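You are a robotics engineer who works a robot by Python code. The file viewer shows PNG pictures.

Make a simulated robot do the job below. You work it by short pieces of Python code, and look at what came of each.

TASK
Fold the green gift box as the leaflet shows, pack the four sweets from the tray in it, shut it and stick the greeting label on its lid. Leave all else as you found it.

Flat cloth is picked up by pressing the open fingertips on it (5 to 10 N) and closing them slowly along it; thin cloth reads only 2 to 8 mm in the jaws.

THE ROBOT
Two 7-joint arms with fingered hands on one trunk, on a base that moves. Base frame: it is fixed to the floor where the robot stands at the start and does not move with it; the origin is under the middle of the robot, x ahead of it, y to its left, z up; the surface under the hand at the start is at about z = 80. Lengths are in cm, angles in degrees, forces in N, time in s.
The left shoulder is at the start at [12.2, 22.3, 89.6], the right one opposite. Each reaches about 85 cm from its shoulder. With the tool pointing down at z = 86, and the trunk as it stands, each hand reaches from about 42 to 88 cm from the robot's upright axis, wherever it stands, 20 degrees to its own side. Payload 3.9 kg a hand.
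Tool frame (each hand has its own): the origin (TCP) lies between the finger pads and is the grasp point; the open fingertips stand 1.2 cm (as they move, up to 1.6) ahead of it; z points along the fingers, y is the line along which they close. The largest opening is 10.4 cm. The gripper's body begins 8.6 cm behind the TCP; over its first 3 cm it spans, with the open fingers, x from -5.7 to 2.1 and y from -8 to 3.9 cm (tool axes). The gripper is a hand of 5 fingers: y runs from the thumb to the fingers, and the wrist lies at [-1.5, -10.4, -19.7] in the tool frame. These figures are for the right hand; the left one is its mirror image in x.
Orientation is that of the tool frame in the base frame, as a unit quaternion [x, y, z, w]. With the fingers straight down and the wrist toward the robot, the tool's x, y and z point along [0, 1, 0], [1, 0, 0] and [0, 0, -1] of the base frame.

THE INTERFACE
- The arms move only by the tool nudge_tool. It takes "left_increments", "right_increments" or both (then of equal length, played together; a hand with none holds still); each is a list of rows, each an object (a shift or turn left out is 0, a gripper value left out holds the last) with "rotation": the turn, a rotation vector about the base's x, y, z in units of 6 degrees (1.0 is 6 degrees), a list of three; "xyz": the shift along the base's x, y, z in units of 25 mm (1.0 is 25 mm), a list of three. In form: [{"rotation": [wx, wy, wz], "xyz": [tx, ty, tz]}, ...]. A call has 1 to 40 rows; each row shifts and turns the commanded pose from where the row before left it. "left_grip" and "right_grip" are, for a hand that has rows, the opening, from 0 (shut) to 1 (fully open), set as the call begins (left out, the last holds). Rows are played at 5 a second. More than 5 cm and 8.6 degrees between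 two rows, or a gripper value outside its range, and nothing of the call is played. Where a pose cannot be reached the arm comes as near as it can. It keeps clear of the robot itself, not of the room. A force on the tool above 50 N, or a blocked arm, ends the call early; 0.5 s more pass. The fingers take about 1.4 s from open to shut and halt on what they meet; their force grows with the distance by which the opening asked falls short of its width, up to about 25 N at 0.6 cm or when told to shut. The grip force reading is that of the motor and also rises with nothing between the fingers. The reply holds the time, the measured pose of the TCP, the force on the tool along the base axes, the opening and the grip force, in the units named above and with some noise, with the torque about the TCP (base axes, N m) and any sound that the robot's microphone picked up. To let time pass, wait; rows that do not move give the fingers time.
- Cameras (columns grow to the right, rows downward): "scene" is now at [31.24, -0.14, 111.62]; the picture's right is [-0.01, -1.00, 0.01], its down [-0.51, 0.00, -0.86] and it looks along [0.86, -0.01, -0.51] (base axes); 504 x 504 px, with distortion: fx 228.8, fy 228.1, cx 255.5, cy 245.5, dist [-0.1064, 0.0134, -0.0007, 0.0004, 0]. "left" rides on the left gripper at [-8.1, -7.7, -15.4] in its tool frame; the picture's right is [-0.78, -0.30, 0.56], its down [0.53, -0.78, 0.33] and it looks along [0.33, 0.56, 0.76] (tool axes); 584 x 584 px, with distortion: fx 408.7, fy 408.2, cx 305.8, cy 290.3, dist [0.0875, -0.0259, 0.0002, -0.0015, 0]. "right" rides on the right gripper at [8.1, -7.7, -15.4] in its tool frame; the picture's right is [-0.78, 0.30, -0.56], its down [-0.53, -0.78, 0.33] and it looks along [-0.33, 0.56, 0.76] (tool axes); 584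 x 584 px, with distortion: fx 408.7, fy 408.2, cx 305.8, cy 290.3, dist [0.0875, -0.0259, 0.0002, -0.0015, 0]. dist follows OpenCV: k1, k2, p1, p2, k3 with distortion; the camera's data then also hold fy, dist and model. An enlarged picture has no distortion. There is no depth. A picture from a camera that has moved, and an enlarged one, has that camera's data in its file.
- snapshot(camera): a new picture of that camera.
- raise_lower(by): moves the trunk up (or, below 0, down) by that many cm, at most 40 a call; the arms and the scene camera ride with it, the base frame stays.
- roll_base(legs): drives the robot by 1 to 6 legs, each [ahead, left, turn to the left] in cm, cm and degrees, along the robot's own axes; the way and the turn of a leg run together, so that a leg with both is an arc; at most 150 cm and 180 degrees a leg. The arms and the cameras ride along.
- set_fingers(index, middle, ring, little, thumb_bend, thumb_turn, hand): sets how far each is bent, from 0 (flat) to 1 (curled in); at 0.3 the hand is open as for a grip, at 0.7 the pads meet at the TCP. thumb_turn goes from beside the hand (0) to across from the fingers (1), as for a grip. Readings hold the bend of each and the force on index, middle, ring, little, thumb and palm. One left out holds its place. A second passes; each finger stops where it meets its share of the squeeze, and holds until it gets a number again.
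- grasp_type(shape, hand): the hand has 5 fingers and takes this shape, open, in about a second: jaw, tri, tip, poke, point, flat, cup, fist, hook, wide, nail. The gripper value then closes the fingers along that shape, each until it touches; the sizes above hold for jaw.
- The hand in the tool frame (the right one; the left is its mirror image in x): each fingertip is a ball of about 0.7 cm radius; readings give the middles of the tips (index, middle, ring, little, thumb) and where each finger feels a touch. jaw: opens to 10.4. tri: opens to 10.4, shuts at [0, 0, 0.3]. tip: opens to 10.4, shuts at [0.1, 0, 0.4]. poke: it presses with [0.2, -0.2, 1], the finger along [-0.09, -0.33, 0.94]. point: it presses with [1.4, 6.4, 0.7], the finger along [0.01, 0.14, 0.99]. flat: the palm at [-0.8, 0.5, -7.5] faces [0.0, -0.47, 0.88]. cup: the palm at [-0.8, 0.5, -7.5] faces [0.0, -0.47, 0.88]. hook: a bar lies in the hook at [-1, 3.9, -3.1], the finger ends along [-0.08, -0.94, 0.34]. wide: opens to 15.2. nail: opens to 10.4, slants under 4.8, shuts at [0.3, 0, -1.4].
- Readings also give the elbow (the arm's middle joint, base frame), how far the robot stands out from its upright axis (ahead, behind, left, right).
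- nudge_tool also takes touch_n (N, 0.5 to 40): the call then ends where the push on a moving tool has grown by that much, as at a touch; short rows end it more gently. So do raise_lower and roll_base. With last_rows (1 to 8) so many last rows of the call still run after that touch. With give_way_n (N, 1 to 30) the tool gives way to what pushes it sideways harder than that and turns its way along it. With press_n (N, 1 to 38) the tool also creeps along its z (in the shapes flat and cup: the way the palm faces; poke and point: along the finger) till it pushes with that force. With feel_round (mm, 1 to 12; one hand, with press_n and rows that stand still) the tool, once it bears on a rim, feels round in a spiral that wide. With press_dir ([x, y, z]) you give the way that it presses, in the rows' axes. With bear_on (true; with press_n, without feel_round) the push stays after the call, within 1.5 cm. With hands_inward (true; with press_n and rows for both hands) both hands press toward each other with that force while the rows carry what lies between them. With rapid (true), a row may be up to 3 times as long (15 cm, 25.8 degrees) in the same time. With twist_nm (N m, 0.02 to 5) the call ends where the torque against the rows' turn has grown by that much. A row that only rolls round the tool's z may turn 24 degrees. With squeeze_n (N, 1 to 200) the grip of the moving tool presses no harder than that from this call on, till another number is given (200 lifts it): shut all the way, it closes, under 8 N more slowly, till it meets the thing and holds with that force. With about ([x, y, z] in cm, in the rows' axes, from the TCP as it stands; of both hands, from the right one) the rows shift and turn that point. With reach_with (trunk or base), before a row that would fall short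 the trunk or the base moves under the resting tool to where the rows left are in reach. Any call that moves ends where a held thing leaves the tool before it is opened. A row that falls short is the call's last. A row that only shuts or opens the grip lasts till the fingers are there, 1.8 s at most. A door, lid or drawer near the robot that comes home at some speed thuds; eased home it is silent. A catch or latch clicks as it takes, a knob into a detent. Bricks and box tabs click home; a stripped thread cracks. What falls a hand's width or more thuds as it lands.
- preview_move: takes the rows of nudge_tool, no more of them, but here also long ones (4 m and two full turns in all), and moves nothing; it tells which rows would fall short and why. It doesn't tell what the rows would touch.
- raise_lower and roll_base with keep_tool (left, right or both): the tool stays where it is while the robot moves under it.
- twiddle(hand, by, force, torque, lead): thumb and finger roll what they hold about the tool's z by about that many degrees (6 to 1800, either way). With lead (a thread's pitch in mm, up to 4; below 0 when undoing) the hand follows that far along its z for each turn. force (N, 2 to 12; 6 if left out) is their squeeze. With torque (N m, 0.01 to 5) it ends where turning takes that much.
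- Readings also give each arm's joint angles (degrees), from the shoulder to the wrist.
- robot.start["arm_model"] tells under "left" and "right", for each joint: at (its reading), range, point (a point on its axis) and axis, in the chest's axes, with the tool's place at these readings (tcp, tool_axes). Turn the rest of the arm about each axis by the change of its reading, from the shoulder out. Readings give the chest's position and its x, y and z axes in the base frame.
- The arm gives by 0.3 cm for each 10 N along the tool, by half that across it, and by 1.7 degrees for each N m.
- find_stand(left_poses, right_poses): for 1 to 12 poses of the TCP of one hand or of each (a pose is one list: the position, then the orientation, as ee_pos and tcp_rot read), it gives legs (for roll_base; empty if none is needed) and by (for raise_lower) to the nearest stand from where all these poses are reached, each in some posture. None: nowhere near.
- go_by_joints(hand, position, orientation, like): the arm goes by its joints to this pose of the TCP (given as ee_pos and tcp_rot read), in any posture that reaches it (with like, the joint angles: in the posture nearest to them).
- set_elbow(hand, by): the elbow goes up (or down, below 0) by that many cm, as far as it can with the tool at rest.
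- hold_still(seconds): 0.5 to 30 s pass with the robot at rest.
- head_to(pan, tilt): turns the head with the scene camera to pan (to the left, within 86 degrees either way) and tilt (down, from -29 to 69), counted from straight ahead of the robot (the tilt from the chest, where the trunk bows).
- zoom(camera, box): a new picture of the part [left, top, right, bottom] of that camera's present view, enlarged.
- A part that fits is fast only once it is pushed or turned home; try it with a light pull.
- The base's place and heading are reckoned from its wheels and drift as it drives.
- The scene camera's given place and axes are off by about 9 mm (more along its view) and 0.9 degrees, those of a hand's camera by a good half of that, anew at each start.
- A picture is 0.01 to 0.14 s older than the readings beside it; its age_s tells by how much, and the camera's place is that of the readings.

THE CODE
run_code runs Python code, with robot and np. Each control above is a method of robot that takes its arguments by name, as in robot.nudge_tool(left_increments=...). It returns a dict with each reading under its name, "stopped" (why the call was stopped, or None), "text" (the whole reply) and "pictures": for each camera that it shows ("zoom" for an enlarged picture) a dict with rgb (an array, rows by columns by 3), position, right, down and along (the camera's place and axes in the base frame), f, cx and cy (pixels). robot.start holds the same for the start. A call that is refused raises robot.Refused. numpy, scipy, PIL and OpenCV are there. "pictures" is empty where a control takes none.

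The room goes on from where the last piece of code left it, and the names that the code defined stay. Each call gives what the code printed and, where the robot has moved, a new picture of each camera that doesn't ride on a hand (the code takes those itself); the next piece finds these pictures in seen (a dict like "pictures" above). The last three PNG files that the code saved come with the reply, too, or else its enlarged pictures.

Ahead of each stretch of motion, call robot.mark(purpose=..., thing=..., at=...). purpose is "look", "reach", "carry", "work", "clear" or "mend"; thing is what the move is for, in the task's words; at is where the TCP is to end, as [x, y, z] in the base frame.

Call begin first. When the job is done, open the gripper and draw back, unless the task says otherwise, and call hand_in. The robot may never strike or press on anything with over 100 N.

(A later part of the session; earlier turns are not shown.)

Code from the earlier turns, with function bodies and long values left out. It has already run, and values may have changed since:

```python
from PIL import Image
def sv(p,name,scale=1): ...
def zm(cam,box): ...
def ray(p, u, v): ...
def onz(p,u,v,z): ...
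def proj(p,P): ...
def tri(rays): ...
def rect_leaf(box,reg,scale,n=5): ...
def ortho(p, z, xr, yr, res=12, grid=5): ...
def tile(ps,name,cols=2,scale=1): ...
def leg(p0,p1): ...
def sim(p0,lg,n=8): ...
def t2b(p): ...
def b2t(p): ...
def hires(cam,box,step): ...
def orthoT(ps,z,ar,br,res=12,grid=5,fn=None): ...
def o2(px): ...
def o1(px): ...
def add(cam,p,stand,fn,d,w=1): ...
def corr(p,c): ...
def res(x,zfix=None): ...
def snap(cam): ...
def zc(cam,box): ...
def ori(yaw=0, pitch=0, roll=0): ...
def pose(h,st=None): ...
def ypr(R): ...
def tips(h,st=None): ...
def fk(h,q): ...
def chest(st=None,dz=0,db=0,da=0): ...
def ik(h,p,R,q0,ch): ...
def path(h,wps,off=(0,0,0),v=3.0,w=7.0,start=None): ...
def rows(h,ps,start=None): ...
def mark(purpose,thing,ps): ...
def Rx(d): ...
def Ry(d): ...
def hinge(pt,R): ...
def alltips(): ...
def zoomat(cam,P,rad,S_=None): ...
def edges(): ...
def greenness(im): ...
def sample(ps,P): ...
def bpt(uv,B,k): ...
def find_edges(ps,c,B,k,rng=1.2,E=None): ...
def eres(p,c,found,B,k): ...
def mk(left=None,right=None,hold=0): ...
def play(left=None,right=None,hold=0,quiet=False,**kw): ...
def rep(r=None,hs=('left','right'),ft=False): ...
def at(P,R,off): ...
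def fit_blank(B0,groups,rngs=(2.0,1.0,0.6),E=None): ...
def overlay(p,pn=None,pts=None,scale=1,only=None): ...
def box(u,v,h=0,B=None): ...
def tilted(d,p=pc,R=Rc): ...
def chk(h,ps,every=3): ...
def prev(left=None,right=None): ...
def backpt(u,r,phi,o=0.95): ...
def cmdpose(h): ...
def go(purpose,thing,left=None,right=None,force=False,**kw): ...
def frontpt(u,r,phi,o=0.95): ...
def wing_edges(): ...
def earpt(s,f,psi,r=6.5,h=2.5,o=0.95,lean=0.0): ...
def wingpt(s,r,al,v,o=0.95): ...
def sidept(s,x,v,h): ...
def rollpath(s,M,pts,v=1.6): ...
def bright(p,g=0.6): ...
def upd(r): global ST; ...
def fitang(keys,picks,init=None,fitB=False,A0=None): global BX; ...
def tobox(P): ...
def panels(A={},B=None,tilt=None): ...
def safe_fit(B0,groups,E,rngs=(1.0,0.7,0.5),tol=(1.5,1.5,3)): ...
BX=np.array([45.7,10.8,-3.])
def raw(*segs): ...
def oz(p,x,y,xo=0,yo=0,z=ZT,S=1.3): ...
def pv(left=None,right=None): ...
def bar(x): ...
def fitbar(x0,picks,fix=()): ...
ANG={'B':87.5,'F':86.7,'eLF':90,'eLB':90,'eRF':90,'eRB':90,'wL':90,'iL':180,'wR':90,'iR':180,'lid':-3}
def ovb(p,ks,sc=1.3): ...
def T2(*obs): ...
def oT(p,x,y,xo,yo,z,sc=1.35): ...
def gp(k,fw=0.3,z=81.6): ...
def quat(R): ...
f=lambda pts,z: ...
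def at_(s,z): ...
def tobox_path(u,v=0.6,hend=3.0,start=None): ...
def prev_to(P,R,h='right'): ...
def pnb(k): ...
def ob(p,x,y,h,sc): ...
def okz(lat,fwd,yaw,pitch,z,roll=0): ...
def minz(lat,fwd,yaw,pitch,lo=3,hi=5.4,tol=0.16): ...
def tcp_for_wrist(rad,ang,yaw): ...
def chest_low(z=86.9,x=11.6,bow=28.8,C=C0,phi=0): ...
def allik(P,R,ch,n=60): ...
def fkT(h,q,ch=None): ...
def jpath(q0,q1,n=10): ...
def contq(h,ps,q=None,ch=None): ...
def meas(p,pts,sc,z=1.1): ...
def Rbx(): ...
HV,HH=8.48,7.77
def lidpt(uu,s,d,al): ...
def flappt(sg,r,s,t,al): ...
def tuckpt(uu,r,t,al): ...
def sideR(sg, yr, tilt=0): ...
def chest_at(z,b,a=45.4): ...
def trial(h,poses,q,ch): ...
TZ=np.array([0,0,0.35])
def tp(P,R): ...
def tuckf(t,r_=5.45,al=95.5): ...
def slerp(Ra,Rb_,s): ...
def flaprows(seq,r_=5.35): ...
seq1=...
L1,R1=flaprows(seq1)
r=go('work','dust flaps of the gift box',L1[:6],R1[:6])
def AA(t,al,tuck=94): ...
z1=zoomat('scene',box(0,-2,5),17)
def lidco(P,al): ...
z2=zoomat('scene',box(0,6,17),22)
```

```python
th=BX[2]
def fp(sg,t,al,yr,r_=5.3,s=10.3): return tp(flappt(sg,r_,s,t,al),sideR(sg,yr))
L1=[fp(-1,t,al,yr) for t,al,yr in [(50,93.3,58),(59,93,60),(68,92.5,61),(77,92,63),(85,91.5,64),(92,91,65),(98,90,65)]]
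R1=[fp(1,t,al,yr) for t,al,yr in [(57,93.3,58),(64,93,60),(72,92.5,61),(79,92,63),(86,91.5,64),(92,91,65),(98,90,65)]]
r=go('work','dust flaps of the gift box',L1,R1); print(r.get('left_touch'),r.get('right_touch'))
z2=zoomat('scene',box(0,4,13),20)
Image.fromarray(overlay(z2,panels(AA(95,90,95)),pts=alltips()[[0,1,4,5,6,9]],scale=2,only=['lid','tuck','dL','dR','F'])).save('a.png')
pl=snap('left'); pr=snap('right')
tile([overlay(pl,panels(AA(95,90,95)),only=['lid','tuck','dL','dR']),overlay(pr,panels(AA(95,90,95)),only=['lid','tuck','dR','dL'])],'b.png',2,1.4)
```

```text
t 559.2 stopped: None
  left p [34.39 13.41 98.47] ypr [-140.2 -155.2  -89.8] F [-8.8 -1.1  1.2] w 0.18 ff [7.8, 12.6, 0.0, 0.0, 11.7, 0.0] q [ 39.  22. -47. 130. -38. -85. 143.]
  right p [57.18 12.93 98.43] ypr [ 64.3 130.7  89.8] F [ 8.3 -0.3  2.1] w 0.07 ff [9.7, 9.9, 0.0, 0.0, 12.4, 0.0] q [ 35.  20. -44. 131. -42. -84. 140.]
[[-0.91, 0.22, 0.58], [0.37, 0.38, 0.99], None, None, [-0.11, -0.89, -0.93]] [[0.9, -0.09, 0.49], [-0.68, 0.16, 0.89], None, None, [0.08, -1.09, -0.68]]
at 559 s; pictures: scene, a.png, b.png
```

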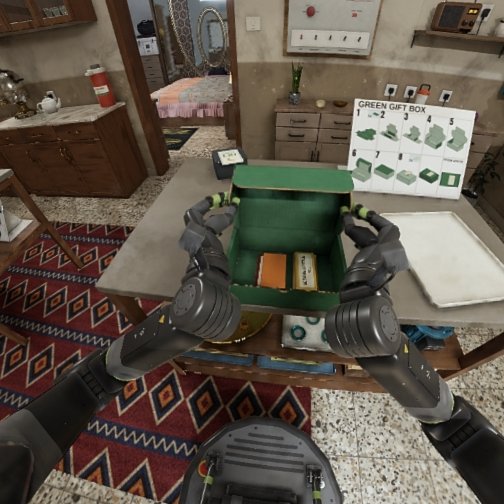

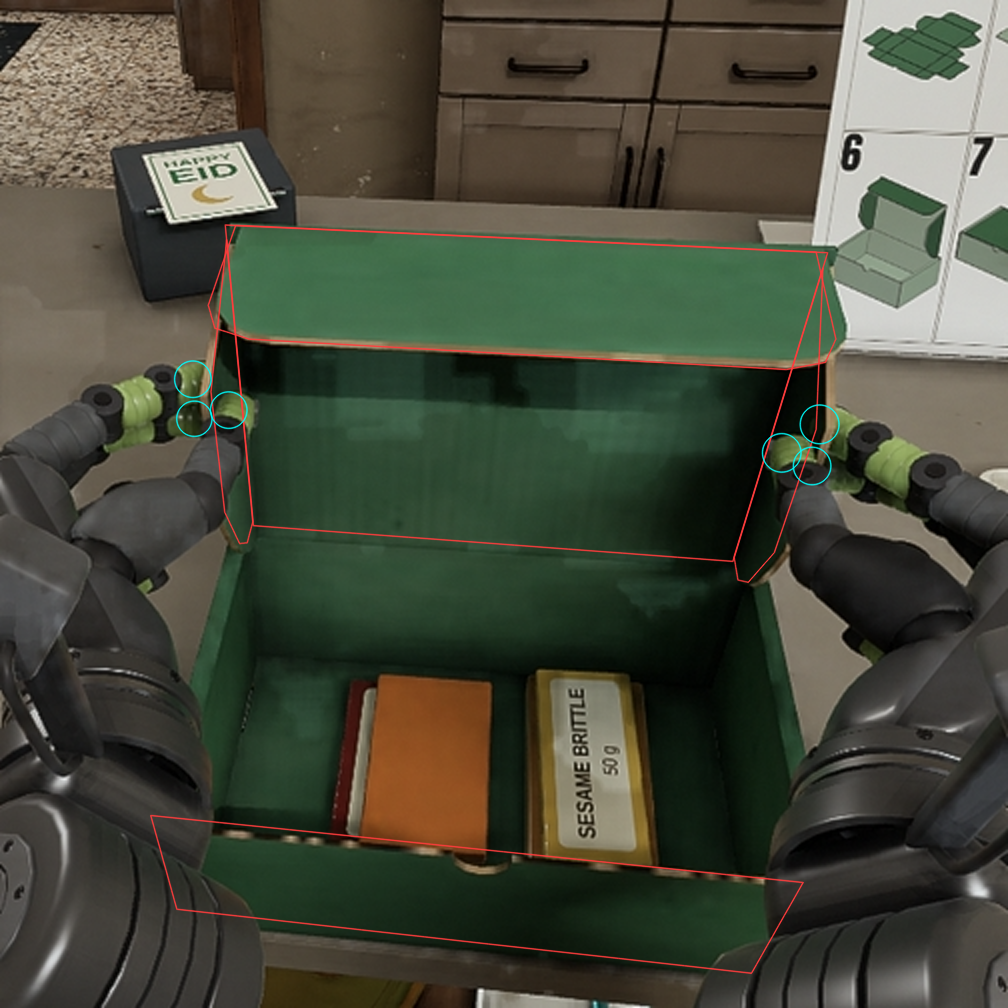

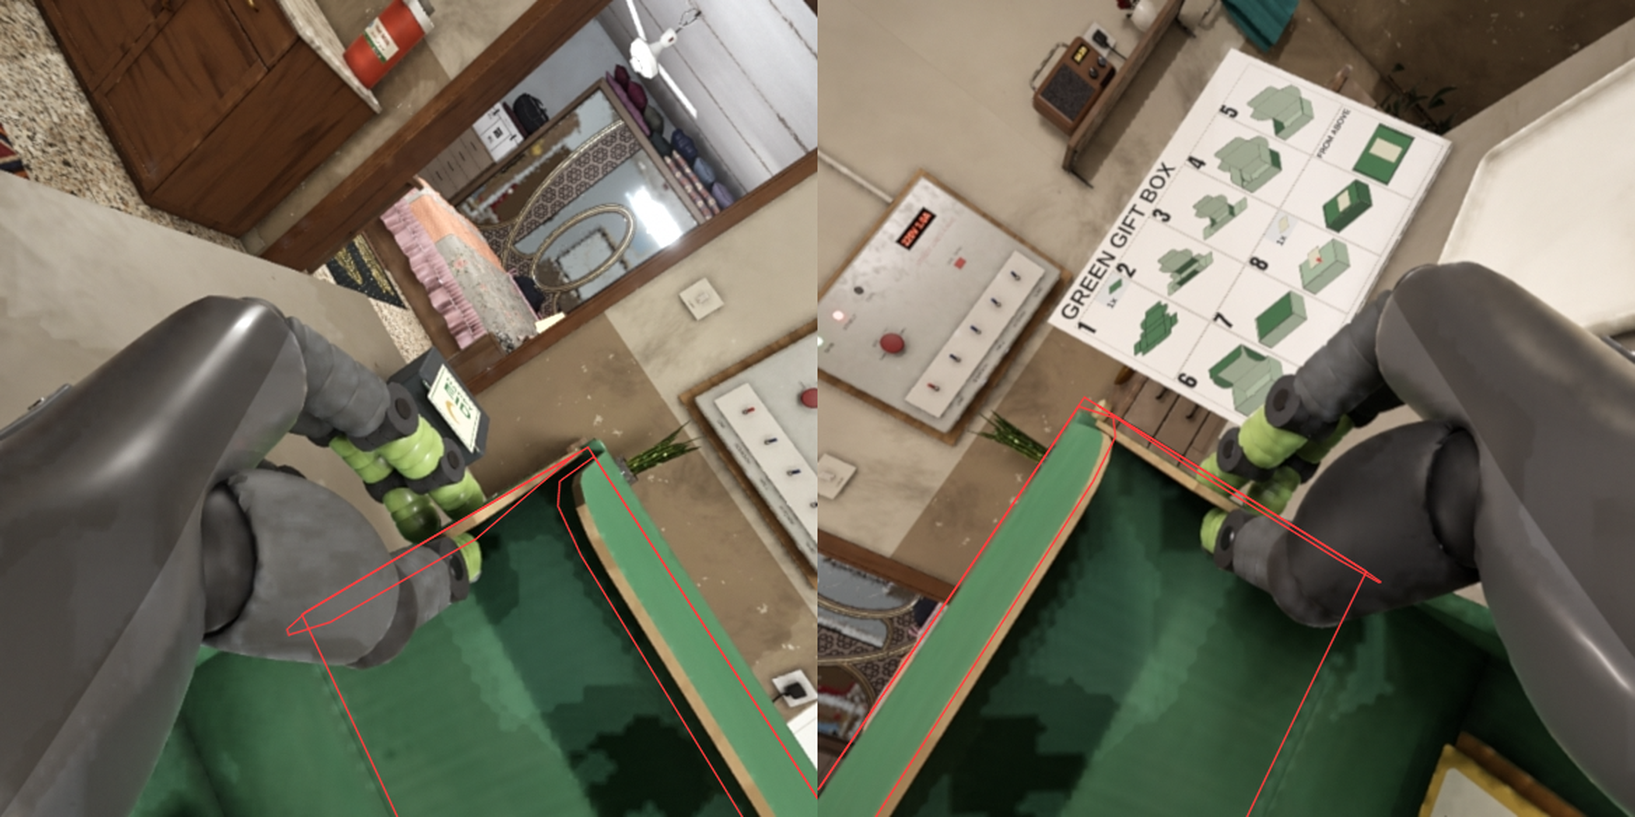

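```python
z1=zoomat('scene',box(0,0,6),15)
Image.fromarray(overlay(bright(z1,0.75),panels(AA(90,90,95)),scale=2,only=['F','B','dL','dR'])).save('a.png'); sv(bright(z1,0.75),'b.png',2)
zt=zoomat('scene',box(0,6,20),14); Image.fromarray(overlay(bright(zt,0.75),panels(AA(90,90,95)),scale=2,only=['lid','tuck','dL','dR'])).save('c.png')
```

```text
at 559 s; pictures: a.png, b.png, c.png
```

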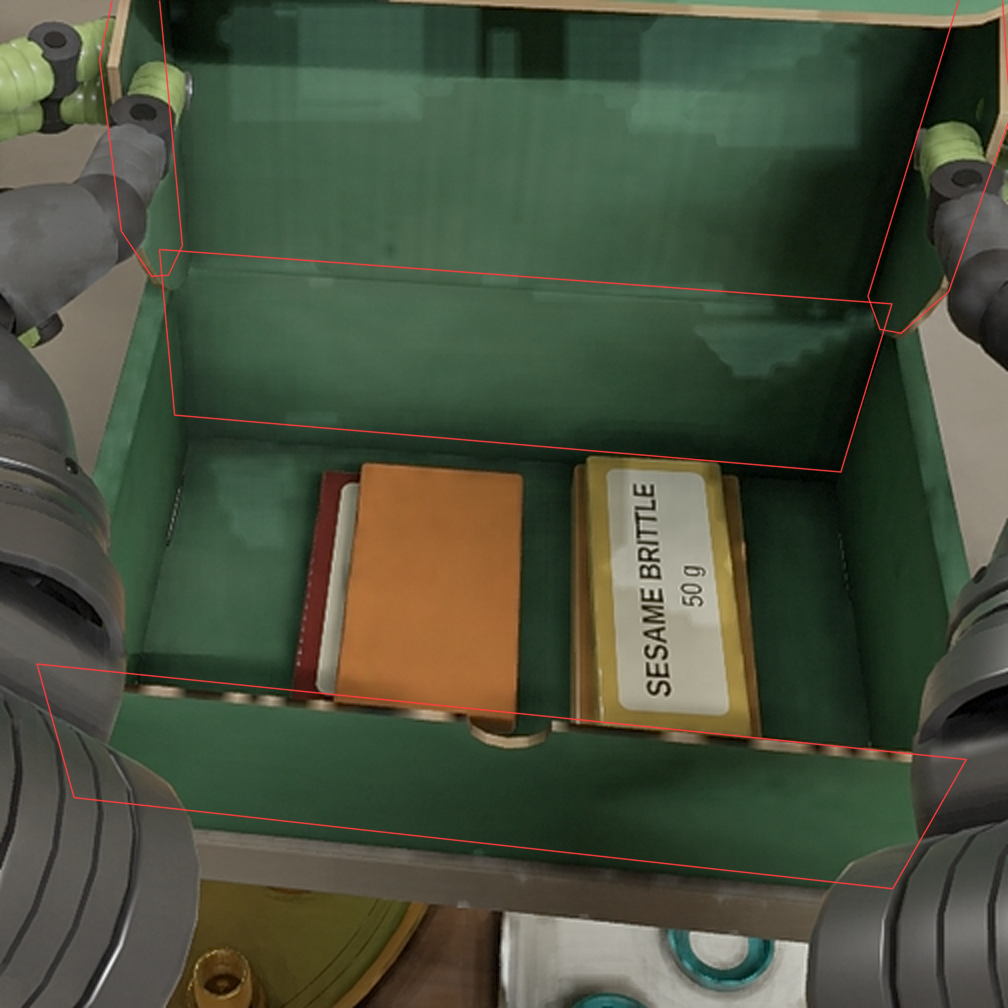

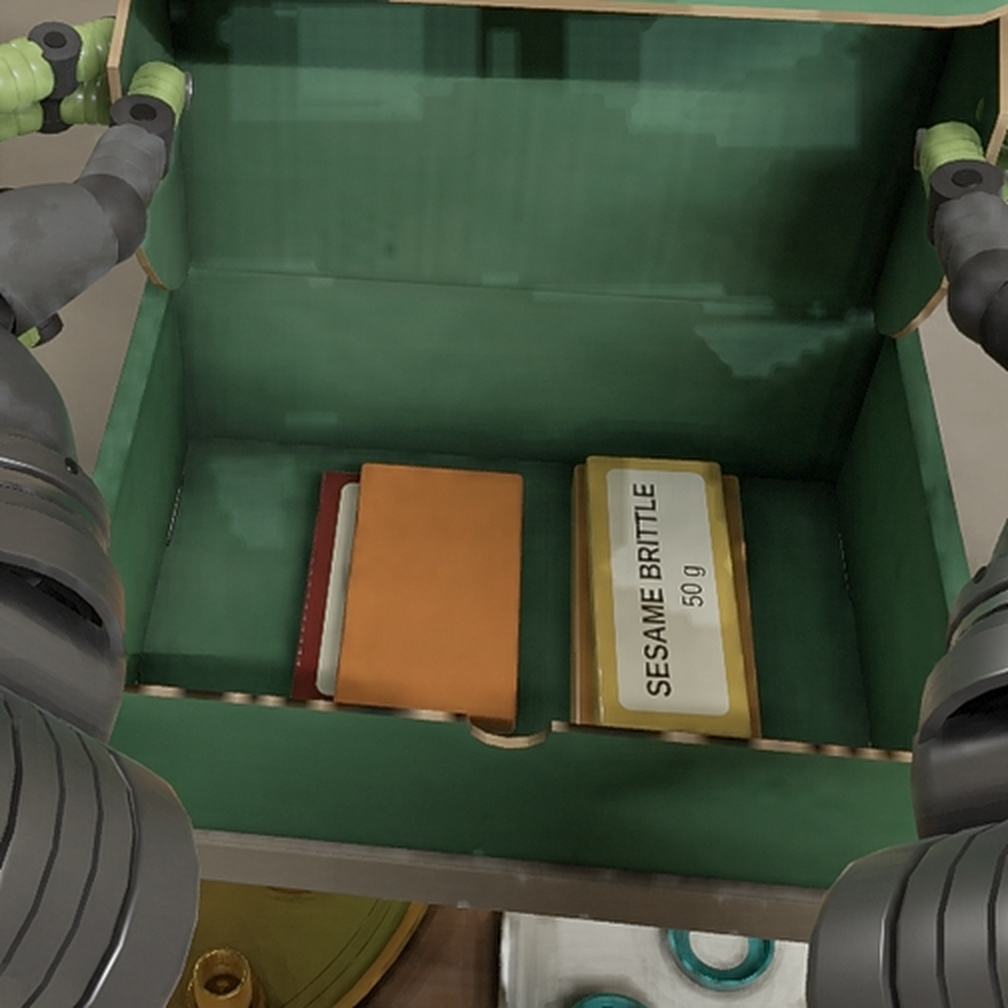

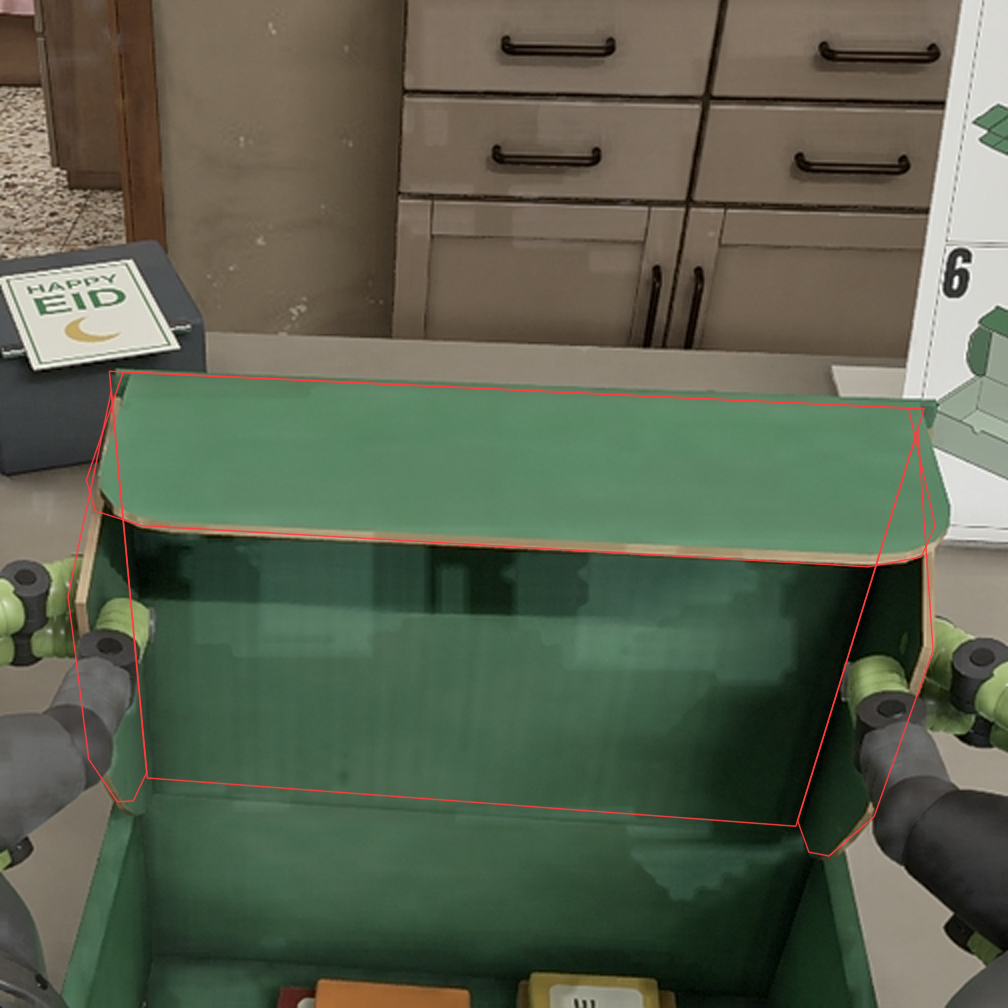

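```python
BX=np.array([46.08,10.05,0.35]); th=BX[2]
PP={}
for h,sg in (('left',-1),('right',1)):
    p,R=pose(h); pc,_=cmdpose(h); q=tobox(p+R@TZ); qc=tobox(pc+R@TZ)
    dv,dh=HV-qc[1],qc[2]-HH; PP[h]=(qc[0],np.hypot(dv,dh),np.degrees(np.arctan2(dh,dv))); print(h,q.round(2),qc.round(2),np.round(PP[h],2))
def closerows(h,sg,das,u1,dr,yr1):
    u0,r0,a0=PP[h]; o=[]; n=len(das)
    for i,da in enumerate(das):
        f=da/das[-1]; g=min(1,(i+1)/2); rr=r0+dr*f; a=np.radians(a0-da)
        o.append(tp(box(u0+(sg*u1-u0)*g,HV-rr*np.cos(a),HH+rr*np.sin(a)),sideR(sg,64.3+(yr1-64.3)*g)))
    return o
das=[1.5,4,8,12,16,20,24,28,32]
L1=closerows('left',-1,das,10.75,-0.35,69); R1=closerows('right',1,das,10.75,-0.35,69)
pv(L1,R1); chk('left',L1,4)
mark('work','lid of the gift box',R1)
r=go('work','lid of the gift box',L1,R1,left_grip=0.0,right_grip=0.0,squeeze_n=5); print(r.get('left_touch'),r.get('right_touch'))
z2=zoomat('scene',box(0,0,11),18)
Image.fromarray(overlay(bright(z2,0.8),panels(AA(92,58,95)),pts=alltips()[[0,1,4,5,6,9]],scale=2,only=['lid','tuck','dL','dR','F'])).save('a.png')
pl=snap('left'); pr=snap('right')
tile([bright(pl,0.8),bright(pr,0.8)],'b.png',2,1.4)
```

```text
left [-11.52   3.74  18.22] [-10.74   3.67  18.08] [-10.74  11.38  64.97]
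right [10.98  3.13 18.18] [10.43  3.22 18.15] [10.43 11.64 63.13]
['every row is in reach']
   0 [ 34.  13. -43. 129. -44. -82. 136.] 0.0 elb [ 17. -20.  77.] wr [37. -9. 97.]
   4 [ 26.   9. -42. 131. -52. -79. 133.] 0.0 elb [ 19. -24.  75.] wr [ 38. -11.  95.]
   8 [ 18.   8. -41. 132. -58. -74. 135.] 0.0 elb [ 20. -28.  73.] wr [ 38. -13.  93.]
t 561.4 stopped: None
  left p [34.75  8.82 94.29] ypr [-138.1 -153.1  -89.8] F [-4.1 -1.6  3. ] w 0.25 ff [4.2, 3.4, 0.0, 0.0, 4.5, 0.1] q [ 31.  21. -54. 133. -52. -89. 147.]
  right p [57.18  8.52 93.94] ypr [ 171.8 -119.9   89.7] F [ 2.3 -2.2  2.7] w 0.04 ff [4.8, 2.7, 0.0, 0.1, 4.6, 0.0] q [ 26.  22. -50. 134. -53. -86. 146.]
[[-0.91, 0.16, 0.6], [0.73, 0.25, 0.91], None, None, [-0.1, -0.9, -0.84]] [[1.0, -0.09, 0.55], [-0.81, 0.05, 0.74], None, None, [-0.01, -0.89, -0.57]]
at 561 s; pictures: scene, a.png, b.png
```

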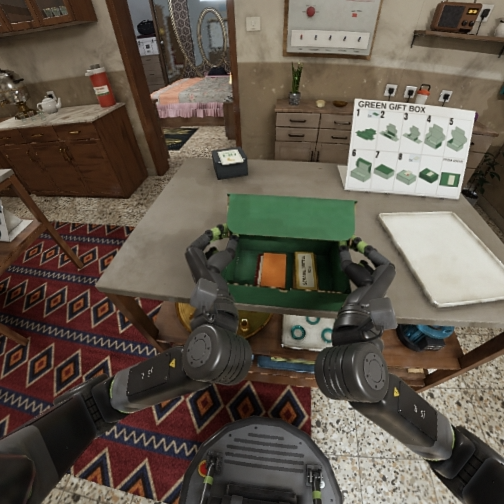

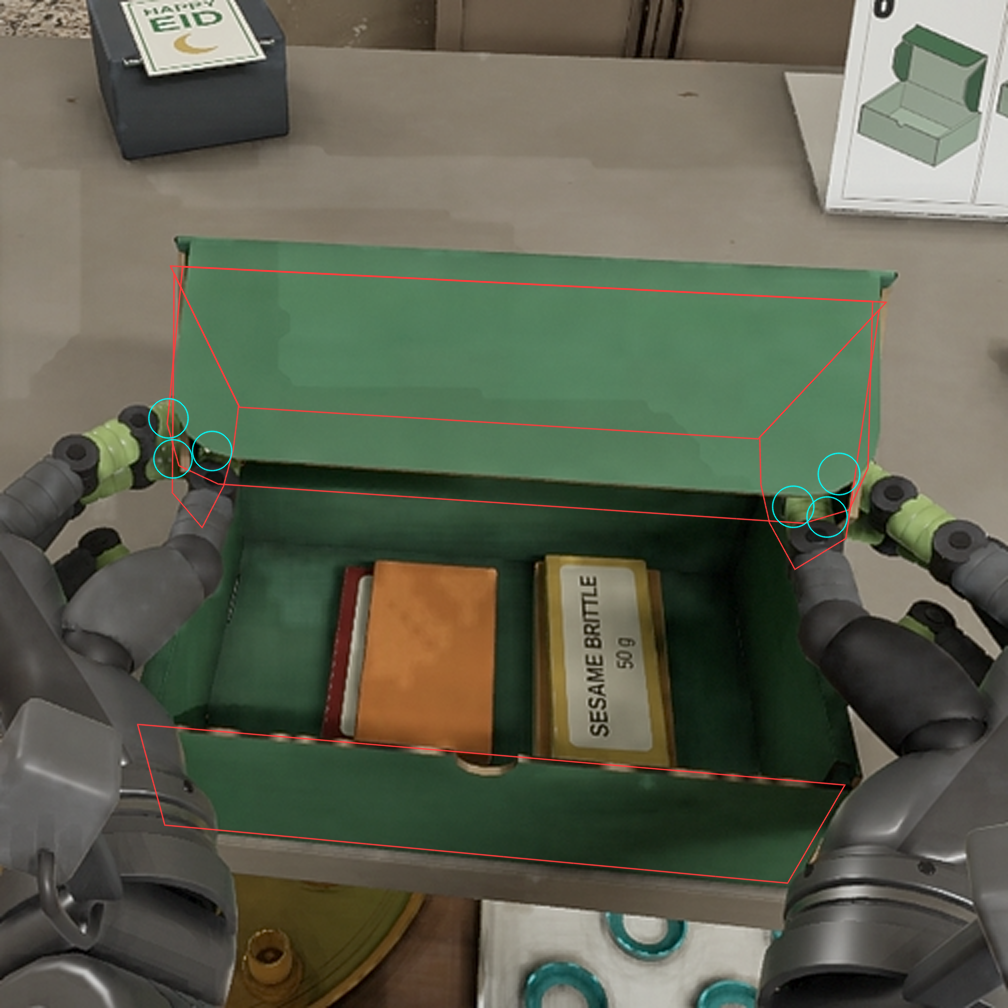

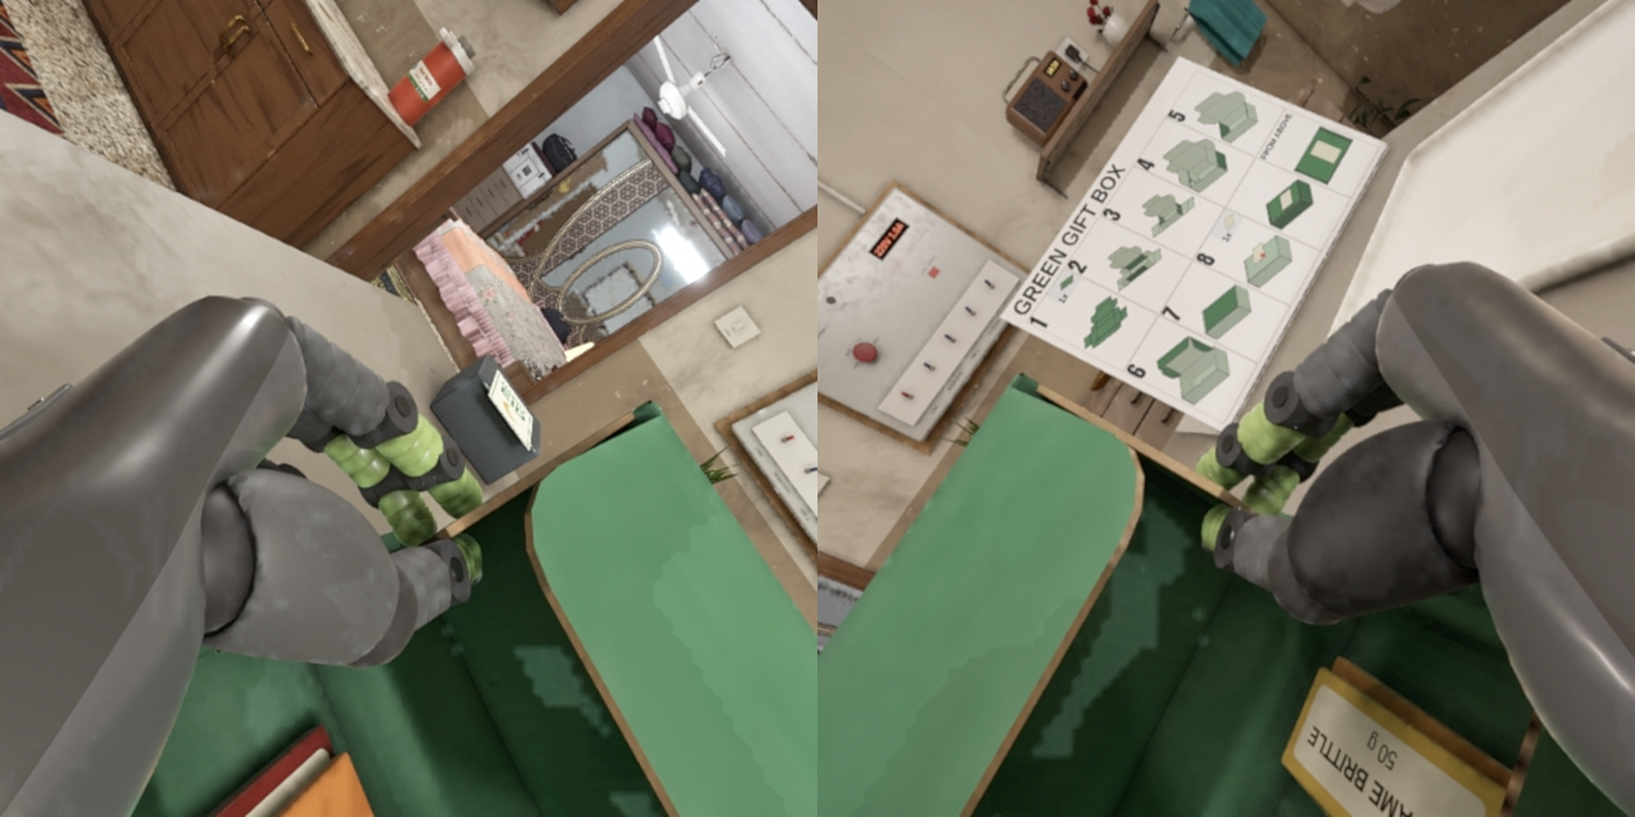

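```python
def closerows2(h,sg,das,u1,dr):
    u0,r0,a0=PP[h]; return [tp(box(sg*u1,HV-(r0+dr)*np.cos(np.radians(a0-da)),HH+(r0+dr)*np.sin(np.radians(a0-da))),sideR(sg,69)) for da in das]
L1=closerows2('left',-1,[34.5,37,39],10.8,-0.3); R1=closerows2('right',1,[34.5,37,39],10.7,-0.3)
r=go('work','lid of the gift box',L1,R1,left_grip=0.0,right_grip=0.0,squeeze_n=7); print(r.get('left_touch'),r.get('right_touch'))
z2=zoomat('scene',box(0,0,11),18)
Image.fromarray(overlay(bright(z2,0.8),panels(AA(92,55,95)),pts=alltips()[[0,1,4,5,6,9]],scale=2,only=['lid','tuck','dL','dR','F'])).save('a.png')
pl=zoomat('left',box(-11.4,0,10),6); pr=zoomat('right',box(11.4,0,10),6)
tile([bright(pl,0.7),bright(pr,0.7)],'b.png',2,1.4)
```

```text
t 562.7 stopped: None
  left p [34.79  8.24 93.05] ypr [ 87.3 -17.7 -89.9] F [-3.4 -1.7  1.3] w 0.22 ff [4.9, 4.2, 0.0, 0.1, 6.5, 0.0] q [ 29.  22. -56. 132. -54. -90. 149.]
  right p [57.15  7.89 92.8 ] ypr [ 63.  132.   89.9] F [3.8 0.4 2.8] w 0.12 ff [6.6, 3.4, 0.0, 0.1, 6.7, 0.1] q [ 24.  22. -51. 134. -55. -85. 147.]
[[-0.94, 0.21, 0.59], [0.56, 0.08, 0.86], None, None, [-0.03, -0.62, -0.46]] [[0.96, 0.02, 0.6], [-0.64, 0.05, 0.82], None, None, [-0.01, -0.91, -0.56]]
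at 563 s; pictures: scene, a.png, b.png
```

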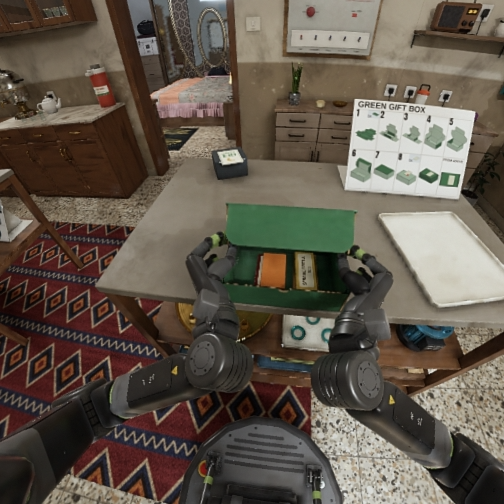

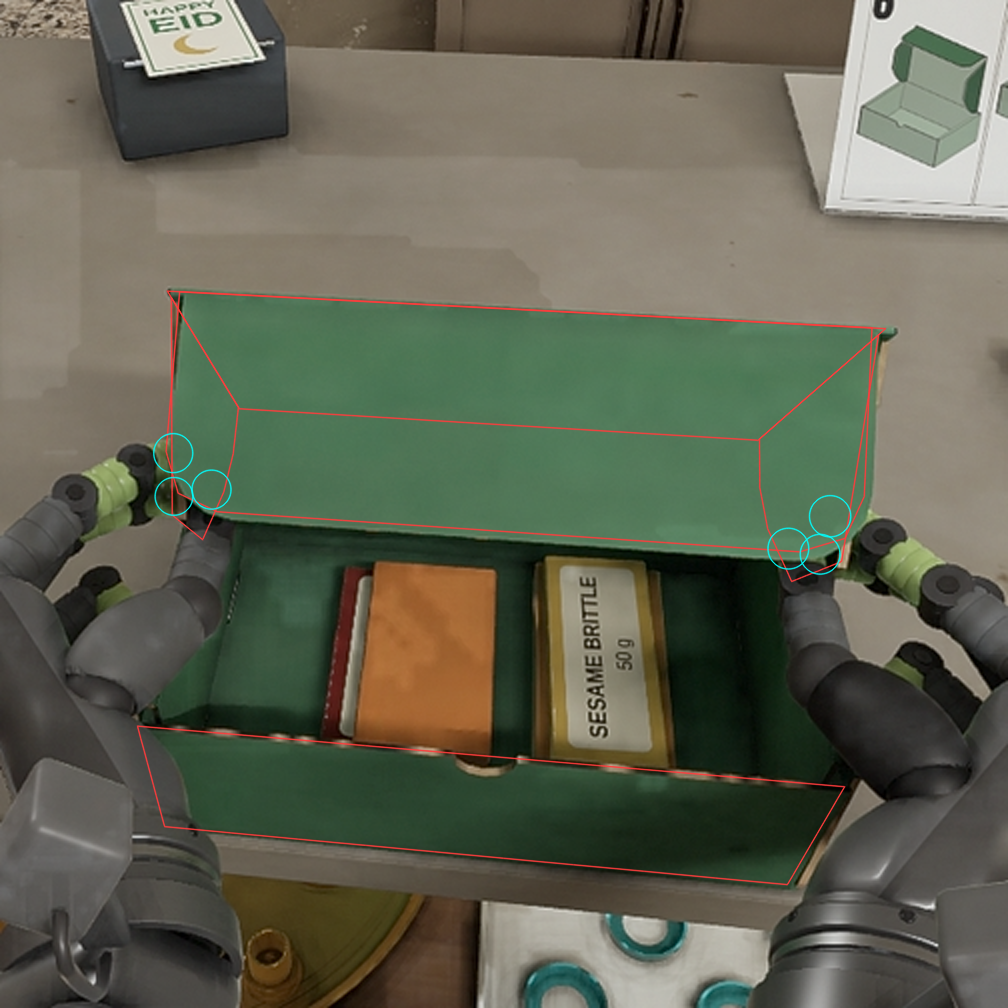

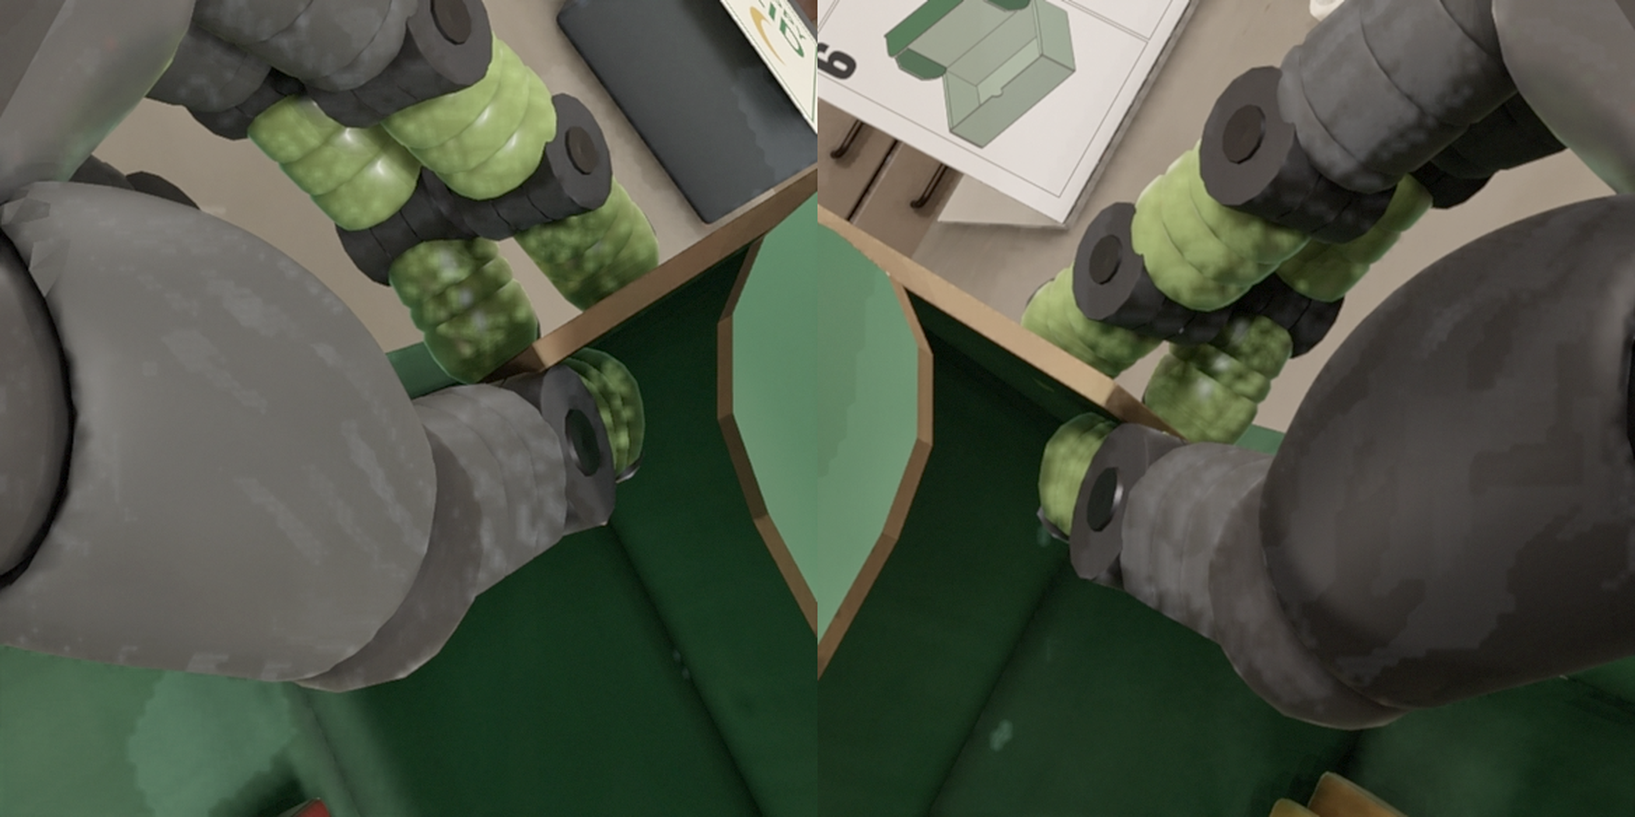

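```python
FO=np.array([0,4.2,0.43])   # mid of index+middle at grip 0.68
def lidf(s,al,uu=4.0,gap=0.0): return lidpt(uu,s,-(0.8+gap),al)
Rc=ori(th,0); pr_,Rr_=pose('right'); R50=sideR(1,48,8)
pre=lidf(13.0,55,gap=0.7)-Rc@FO
wr=[(pr_-Rr_[:,2]*0.2,Rr_,1.0),(pr_-Rr_[:,2]*2.2,sideR(1,62,2),1.2),(box(13.2,-6.3,12.8),sideR(1,54,6),1.6),(box(17.5,-6,15),R50,2.4),(box(16.5,-4.5,22.5),slerp(R50,Rc,0.55),2.6),(box(8,-2.3,23),Rc,2.8),(pre+[0,0.3,1.2],Rc,2.4),(pre,Rc,1.2)]
Rp=path('right',wr,w=8); print(len(Rp),tobox(pre))
pcl,Rl_=cmdpose('left'); print(tobox(pcl))
Lp=[(pcl+[-0.55,0,0],Rl_)]
clos=[(lidf(s,al)-Rc@FO,Rc) for s,al in [(13,55),(12.6,40),(12.2,26),(11.8,12),(11.5,0)]]
pv(Lp,Rp+clos); chk('right',Rp+clos,2)
# clearance of the tips from flap and tuck on the way out
L_=np.array([[0.85,4.2,0.43],[-0.9,4.2,0.43],[0,-4.3,0.3]])
for i,(p,R) in enumerate(Rp): 
    g=min(1,(i+0.5)*0.2/0.9); T=L_*[1,0.2+0.8*g,1]; print(i,[lidco(x,54).round(1).tolist() for x in p+T@R.T])
```

```text
25 [ 4.   -1.95 19.71]
[-10.94  -1.8   12.63]
['right hand would fall short: row 4, 5, 6, 7, 8, 9, 10, 11, 12, 13, 14, 15 (row 4: joint 4 at its end (1 is at the shoulder); short by 1.2 cm and 4.0 degrees; another posture of the arm reaches the last pose; with reach_with the robot looks for a place from which the rows are in reach)']
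   0 [ 18.  16. -45. 134. -57. -79. 141.] 0.0 elb [ 76. -28.  74.] wr [ 54. -14.  91.]
   2 [ 12.  20. -38. 141. -48. -71. 136.] 0.0 elb [ 78. -31.  74.] wr [ 58. -17.  92.]
   4 [  2.  17. -24. 144. -34. -55. 123.] 2.04 elb [ 76. -37.  74.] wr [ 62. -17.  92.]
   6 [  0.  15.  -8. 144.  -7. -48. 105.] 3.18 elb [ 76. -37.  74.] wr [ 67. -15.  93.]
   8 [  9.  25.   1. 144.  17. -59.  95.] 3.69 elb [ 82. -32.  76.] wr [ 72. -13.  97.]
   10 [ 29.  32.  -0. 144.  32. -83.  89.] 2.87 elb [ 85. -23.  80.] wr [ 73. -12. 105.]
   12 [ 47.  44. -11. 144.  42. -94.  94.] 0.56 elb [ 90. -19.  88.] wr [ 71. -13. 111.]
   14 [ 68.  52. -27. 138.  55. -96.  91.] 0.0 elb [ 93. -16.  96.] wr [ 70. -11. 116.]
   16 [ 89.  49. -48. 130.  62. -97.  88.] 0.0 elb [ 92. -12. 103.] wr [ 66.  -8. 119.]
   18 [106.  43. -66. 121.  70. -96.  83.] 0.0 elb [ 89. -10. 110.] wr [ 61.  -5. 121.]
   20 [119.  34. -81. 111.  78. -95.  76.] 0.0 elb [ 84.  -9. 116.] wr [ 56.  -3. 123.]
   22 [122.  28. -89. 109.  78. -89.  81.] 0.0 elb [ 81.  -8. 118.] wr [ 52.  -2. 121.]
   24 [124.  28. -93. 110.  78. -86.  83.] 0.0 elb [ 81.  -8. 118.] wr [ 52.  -2. 120.]
   26 [125.  29. -96. 118.  77. -85.  90.] 0.0 elb [ 82.  -8. 118.] wr [ 52.  -5. 117.]
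   28 [ 121.   28. -101.  125.   70.  -83.   99.] 0.0 elb [ 82.  -7. 117.] wr [ 52.  -7. 111.]
   29 [ 119.   28. -103.  126.   66.  -82.  102.] 0.0 elb [ 81.  -7. 115.] wr [ 52.  -8. 109.]
0 [[12.1, 10.5, 4.8], [12.1, 9.1, 5.9], [9.8, 10.4, 6.1]]
1 [[13.1, 10.8, 5.3], [13.1, 9.4, 6.3], [9.5, 11.1, 7.2]]
2 [[14.0, 11.1, 5.7], [14.0, 9.7, 6.8], [9.2, 12.0, 8.4]]
3 [[15.2, 11.4, 6.0], [15.2, 10.1, 7.1], [9.4, 13.0, 9.6]]
4 [[16.3, 11.7, 6.2], [16.4, 10.4, 7.3], [9.6, 14.1, 10.9]]
5 [[17.6, 12.2, 5.6], [17.7, 10.9, 6.7], [11.1, 14.7, 10.5]]
6 [[18.9, 12.6, 5.0], [19.1, 11.3, 6.2], [12.6, 15.3, 10.0]]
7 [[20.3, 13.1, 4.4], [20.4, 11.8, 5.6], [14.1, 15.9, 9.6]]
8 [[19.8, 13.8, 3.4], [20.2, 12.6, 4.6], [14.1, 16.6, 9.1]]
9 [[19.4, 14.5, 2.4], [20.0, 13.4, 3.6], [14.2, 17.2, 8.6]]
10 [[19.0, 15.2, 1.4], [19.7, 14.2, 2.6], [14.3, 18.0, 8.0]]
11 [[18.5, 15.9, 0.5], [19.4, 14.9, 1.7], [14.4, 18.7, 7.4]]
12 [[18.0, 16.5, -0.4], [19.1, 15.7, 0.7], [14.5, 19.5, 6.8]]
13 [[17.6, 17.2, -1.2], [18.8, 16.4, -0.2], [14.6, 20.3, 6.2]]
14 [[17.1, 17.8, -2.0], [18.5, 17.1, -1.1], [14.8, 21.1, 5.5]]
15 [[15.4, 17.4, -2.3], [16.9, 16.9, -1.6], [13.7, 21.0, 5.2]]
16 [[13.7, 17.2, -2.6], [15.3, 16.7, -2.0], [12.6, 21.0, 4.9]]
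17 [[12.0, 16.8, -2.8], [13.7, 16.5, -2.4], [11.4, 20.9, 4.6]]
18 [[10.4, 16.5, -3.0], [12.1, 16.3, -2.7], [10.3, 20.9, 4.2]]
19 [[8.8, 16.2, -3.2], [10.5, 16.1, -3.0], [9.2, 20.9, 3.9]]
20 [[7.2, 15.8, -3.4], [8.9, 15.8, -3.4], [8.0, 20.9, 3.4]]
21 [[5.2, 14.8, -3.0], [6.9, 14.8, -3.0], [6.0, 19.9, 3.8]]
22 [[3.2, 13.8, -2.7], [4.9, 13.8, -2.7], [4.0, 18.9, 4.1]]
23 [[3.2, 13.4, -2.2], [4.9, 13.4, -2.2], [4.0, 18.5, 4.6]]
24 [[3.2, 13.0, -1.7], [4.9, 13.0, -1.7], [4.0, 18.1, 5.1]]
at 563 s; pictures: scene
```

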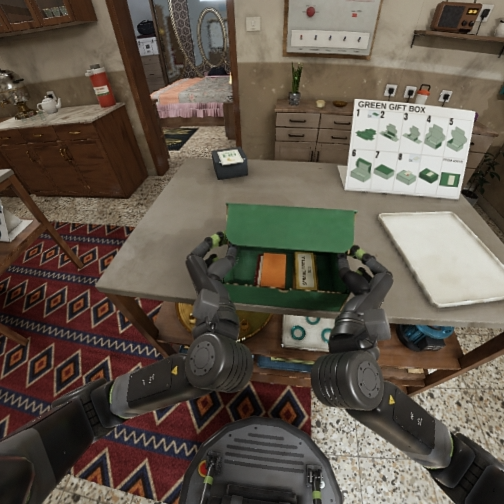

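```python
R22=sideR(1,24,3)
wr=[(pr_+[0,-0.05,0],sideR(1,66),1.0),(box(11.4,-2.4,12.4),sideR(1,58.5),1.2),(box(11.9,-2.6,12.3),sideR(1,51),1.2),(box(12.4,-2.7,12.2),sideR(1,43.5),1.2),(box(13.4,-2.7,12.2),sideR(1,36),1.4),(box(17,-1.8,13.2),R22,2.2),(box(18.5,-0.5,18),slerp(R22,Rc,0.3),2.6),(box(15,-0.5,22.8),slerp(R22,Rc,0.65),2.6),(box(7.5,-1.7,22.8),Rc,2.8),(pre+[0,0.3,1.2],Rc,2.4),(pre,Rc,1.2)]
Rp=path('right',wr,w=8.2); print(len(Rp))
pv(Lp,Rp+clos); chk('right',Rp,2)
for i,(p,R) in enumerate(Rp): 
    g=min(1,(i+0.5)*0.2/1.0); T=L_*[1,0.2+0.8*g,1]; print(i,[lidco(x,54).round(1).tolist() for x in p+T@R.T])
```

```text
23
['every row is in reach']
   0 [ 18.  19. -44. 135. -53. -76. 142.] 0.0 elb [ 77. -28.  75.] wr [ 56. -14.  91.]
   2 [ 11.  28. -31. 140. -34. -57. 139.] 0.0 elb [ 82. -32.  76.] wr [ 62. -14.  91.]
   4 [  7.  40. -19. 137. -10. -36. 136.] 0.0 elb [ 89. -33.  80.] wr [ 69. -13.  91.]
   6 [ 10.  60. -15. 131.  13. -18. 133.] 0.0 elb [ 96. -32.  88.] wr [77. -9. 93.]
   8 [ 27.  73. -24. 131.  35. -24. 119.] 0.0 elb [ 99. -30.  96.] wr [78. -8. 99.]
   10 [ 45.  73. -29. 129.  60. -39.  94.] 0.0 elb [ 99. -27.  98.] wr [ 79.  -6. 106.]
   12 [ 65.  64. -35. 127.  66. -64.  83.] 0.0 elb [ 97. -21.  98.] wr [ 75.  -5. 112.]
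   14 [ 84.  54. -45. 121.  69. -83.  77.] 0.0 elb [ 93. -15. 102.] wr [ 71.  -3. 118.]
   16 [102.  44. -62. 117.  71. -92.  77.] 0.0 elb [ 89. -10. 108.] wr [ 63.  -3. 121.]
   18 [118.  33. -80. 110.  77. -95.  75.] 0.0 elb [ 84.  -8. 115.] wr [ 55.  -2. 123.]
   20 [122.  28. -88. 109.  77. -90.  81.] 0.0 elb [ 81.  -8. 117.] wr [ 52.  -2. 121.]
   22 [124.  28. -92. 110.  78. -86.  83.] 0.0 elb [ 81.  -8. 118.] wr [ 52.  -2. 120.]
0 [[12.0, 10.4, 4.7], [12.0, 9.0, 5.7], [9.8, 10.3, 6.1]]
1 [[12.8, 10.0, 4.5], [12.8, 8.6, 5.5], [9.6, 10.6, 6.7]]
2 [[13.6, 9.7, 4.2], [13.6, 8.3, 5.3], [9.7, 11.0, 7.4]]
3 [[14.3, 9.3, 3.8], [14.3, 7.9, 4.9], [9.9, 11.4, 8.2]]
4 [[15.3, 8.9, 3.2], [15.3, 7.4, 4.2], [10.8, 11.9, 8.9]]
5 [[16.9, 8.7, 2.2], [17.0, 7.3, 3.2], [12.8, 12.4, 8.7]]
6 [[18.3, 8.7, 1.4], [18.4, 7.3, 2.4], [15.0, 12.7, 8.2]]
7 [[18.4, 9.5, 0.4], [18.7, 8.2, 1.4], [15.5, 13.4, 7.4]]
8 [[18.6, 10.3, -0.7], [19.1, 9.0, 0.4], [16.0, 14.1, 6.5]]
9 [[18.8, 11.0, -1.7], [19.5, 9.8, -0.6], [16.5, 14.8, 5.6]]
10 [[19.0, 11.8, -2.6], [19.8, 10.6, -1.6], [17.0, 15.6, 4.8]]
11 [[17.9, 12.6, -3.3], [18.9, 11.6, -2.4], [16.3, 16.5, 4.1]]
12 [[16.8, 13.5, -4.0], [18.0, 12.6, -3.1], [15.6, 17.5, 3.5]]
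13 [[15.7, 14.4, -4.6], [17.1, 13.6, -3.9], [14.9, 18.4, 2.8]]
14 [[14.6, 15.2, -5.2], [16.2, 14.6, -4.6], [14.2, 19.4, 2.2]]
15 [[12.6, 15.3, -4.9], [14.2, 14.8, -4.4], [12.6, 19.7, 2.4]]
16 [[10.6, 15.3, -4.5], [12.3, 15.0, -4.2], [10.9, 19.9, 2.7]]
17 [[8.6, 15.3, -4.1], [10.3, 15.2, -4.0], [9.2, 20.2, 2.9]]
18 [[6.6, 15.3, -3.7], [8.4, 15.3, -3.7], [7.5, 20.4, 3.1]]
19 [[4.9, 14.6, -3.2], [6.6, 14.6, -3.2], [5.8, 19.6, 3.6]]
20 [[3.2, 13.8, -2.7], [4.9, 13.8, -2.7], [4.0, 18.9, 4.1]]
21 [[3.2, 13.4, -2.2], [4.9, 13.4, -2.2], [4.0, 18.5, 4.6]]
22 [[3.2, 13.0, -1.7], [4.9, 13.0, -1.7], [4.0, 18.1, 5.1]]
at 563 s; pictures: scene
```

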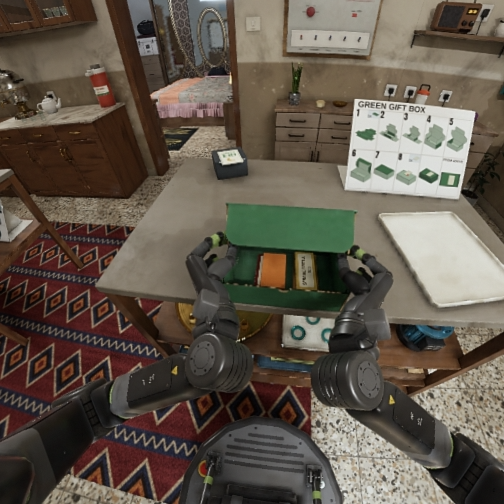

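```python
pcr,_=cmdpose('right')
Rp=[(pcr+[0.25,0,0],Rr_)]+Rp
Lp=[(pcl+[-0.25,0,0],Rl_),(pcl+[-0.55,0,0],Rl_)]
r=go('reach','lid of the gift box',Lp,Rp,right_grip=0.68,squeeze_n=8); print(r.get('left_touch'),r.get('right_touch'),r['right_fingertips'])
z2=zoomat('scene',box(0,0,11),18)
Image.fromarray(overlay(bright(z2,0.8),panels(AA(90,55,95)),pts=alltips()[[0,1,4,5,6,9]],scale=2,only=['lid','tuck','dL','dR','F'])).save('a.png')
pl=snap('left'); pr=snap('right')
tile([overlay(bright(pl,0.8),panels(AA(90,55,95)),only=['lid','tuck']),overlay(bright(pr,0.8),panels(AA(90,55,95)),only=['lid','tuck','F'])],'b.png',2,1.4)
```

```text
t 568.6 stopped: None
  left p [34.63  8.19 93.05] ypr [ 32.5  36.4 -89.5] F [-0.1 -0.3  2.5] w 0.1 ff [3.3, 3.6, 0.0, 0.0, 6.2, 0.0] q [ 29.  23. -56. 133. -54. -89. 149.]
  right p [49.97  8.21 99.8 ] ypr [ 0.4 -0.8 -0.7] F [ 0.4 -0.7  0.4] w 7.13 ff [0.0, 0.0, 0.0, 0.1, 0.1, 0.1] q [112.  27. -80. 110.  71. -97.  80.]
[[-0.8, 0.0, 0.54], [0.88, -0.04, 0.38], None, None, [-0.14, -0.45, -0.05]] None [[0.91, 4.2, 0.36], [-0.89, 4.28, 0.32], [-2.45, -0.65, -5.61], [-3.64, -1.0, -6.16], [-0.01, -4.46, 0.28]]
at 569 s; pictures: scene, a.png, b.png
```

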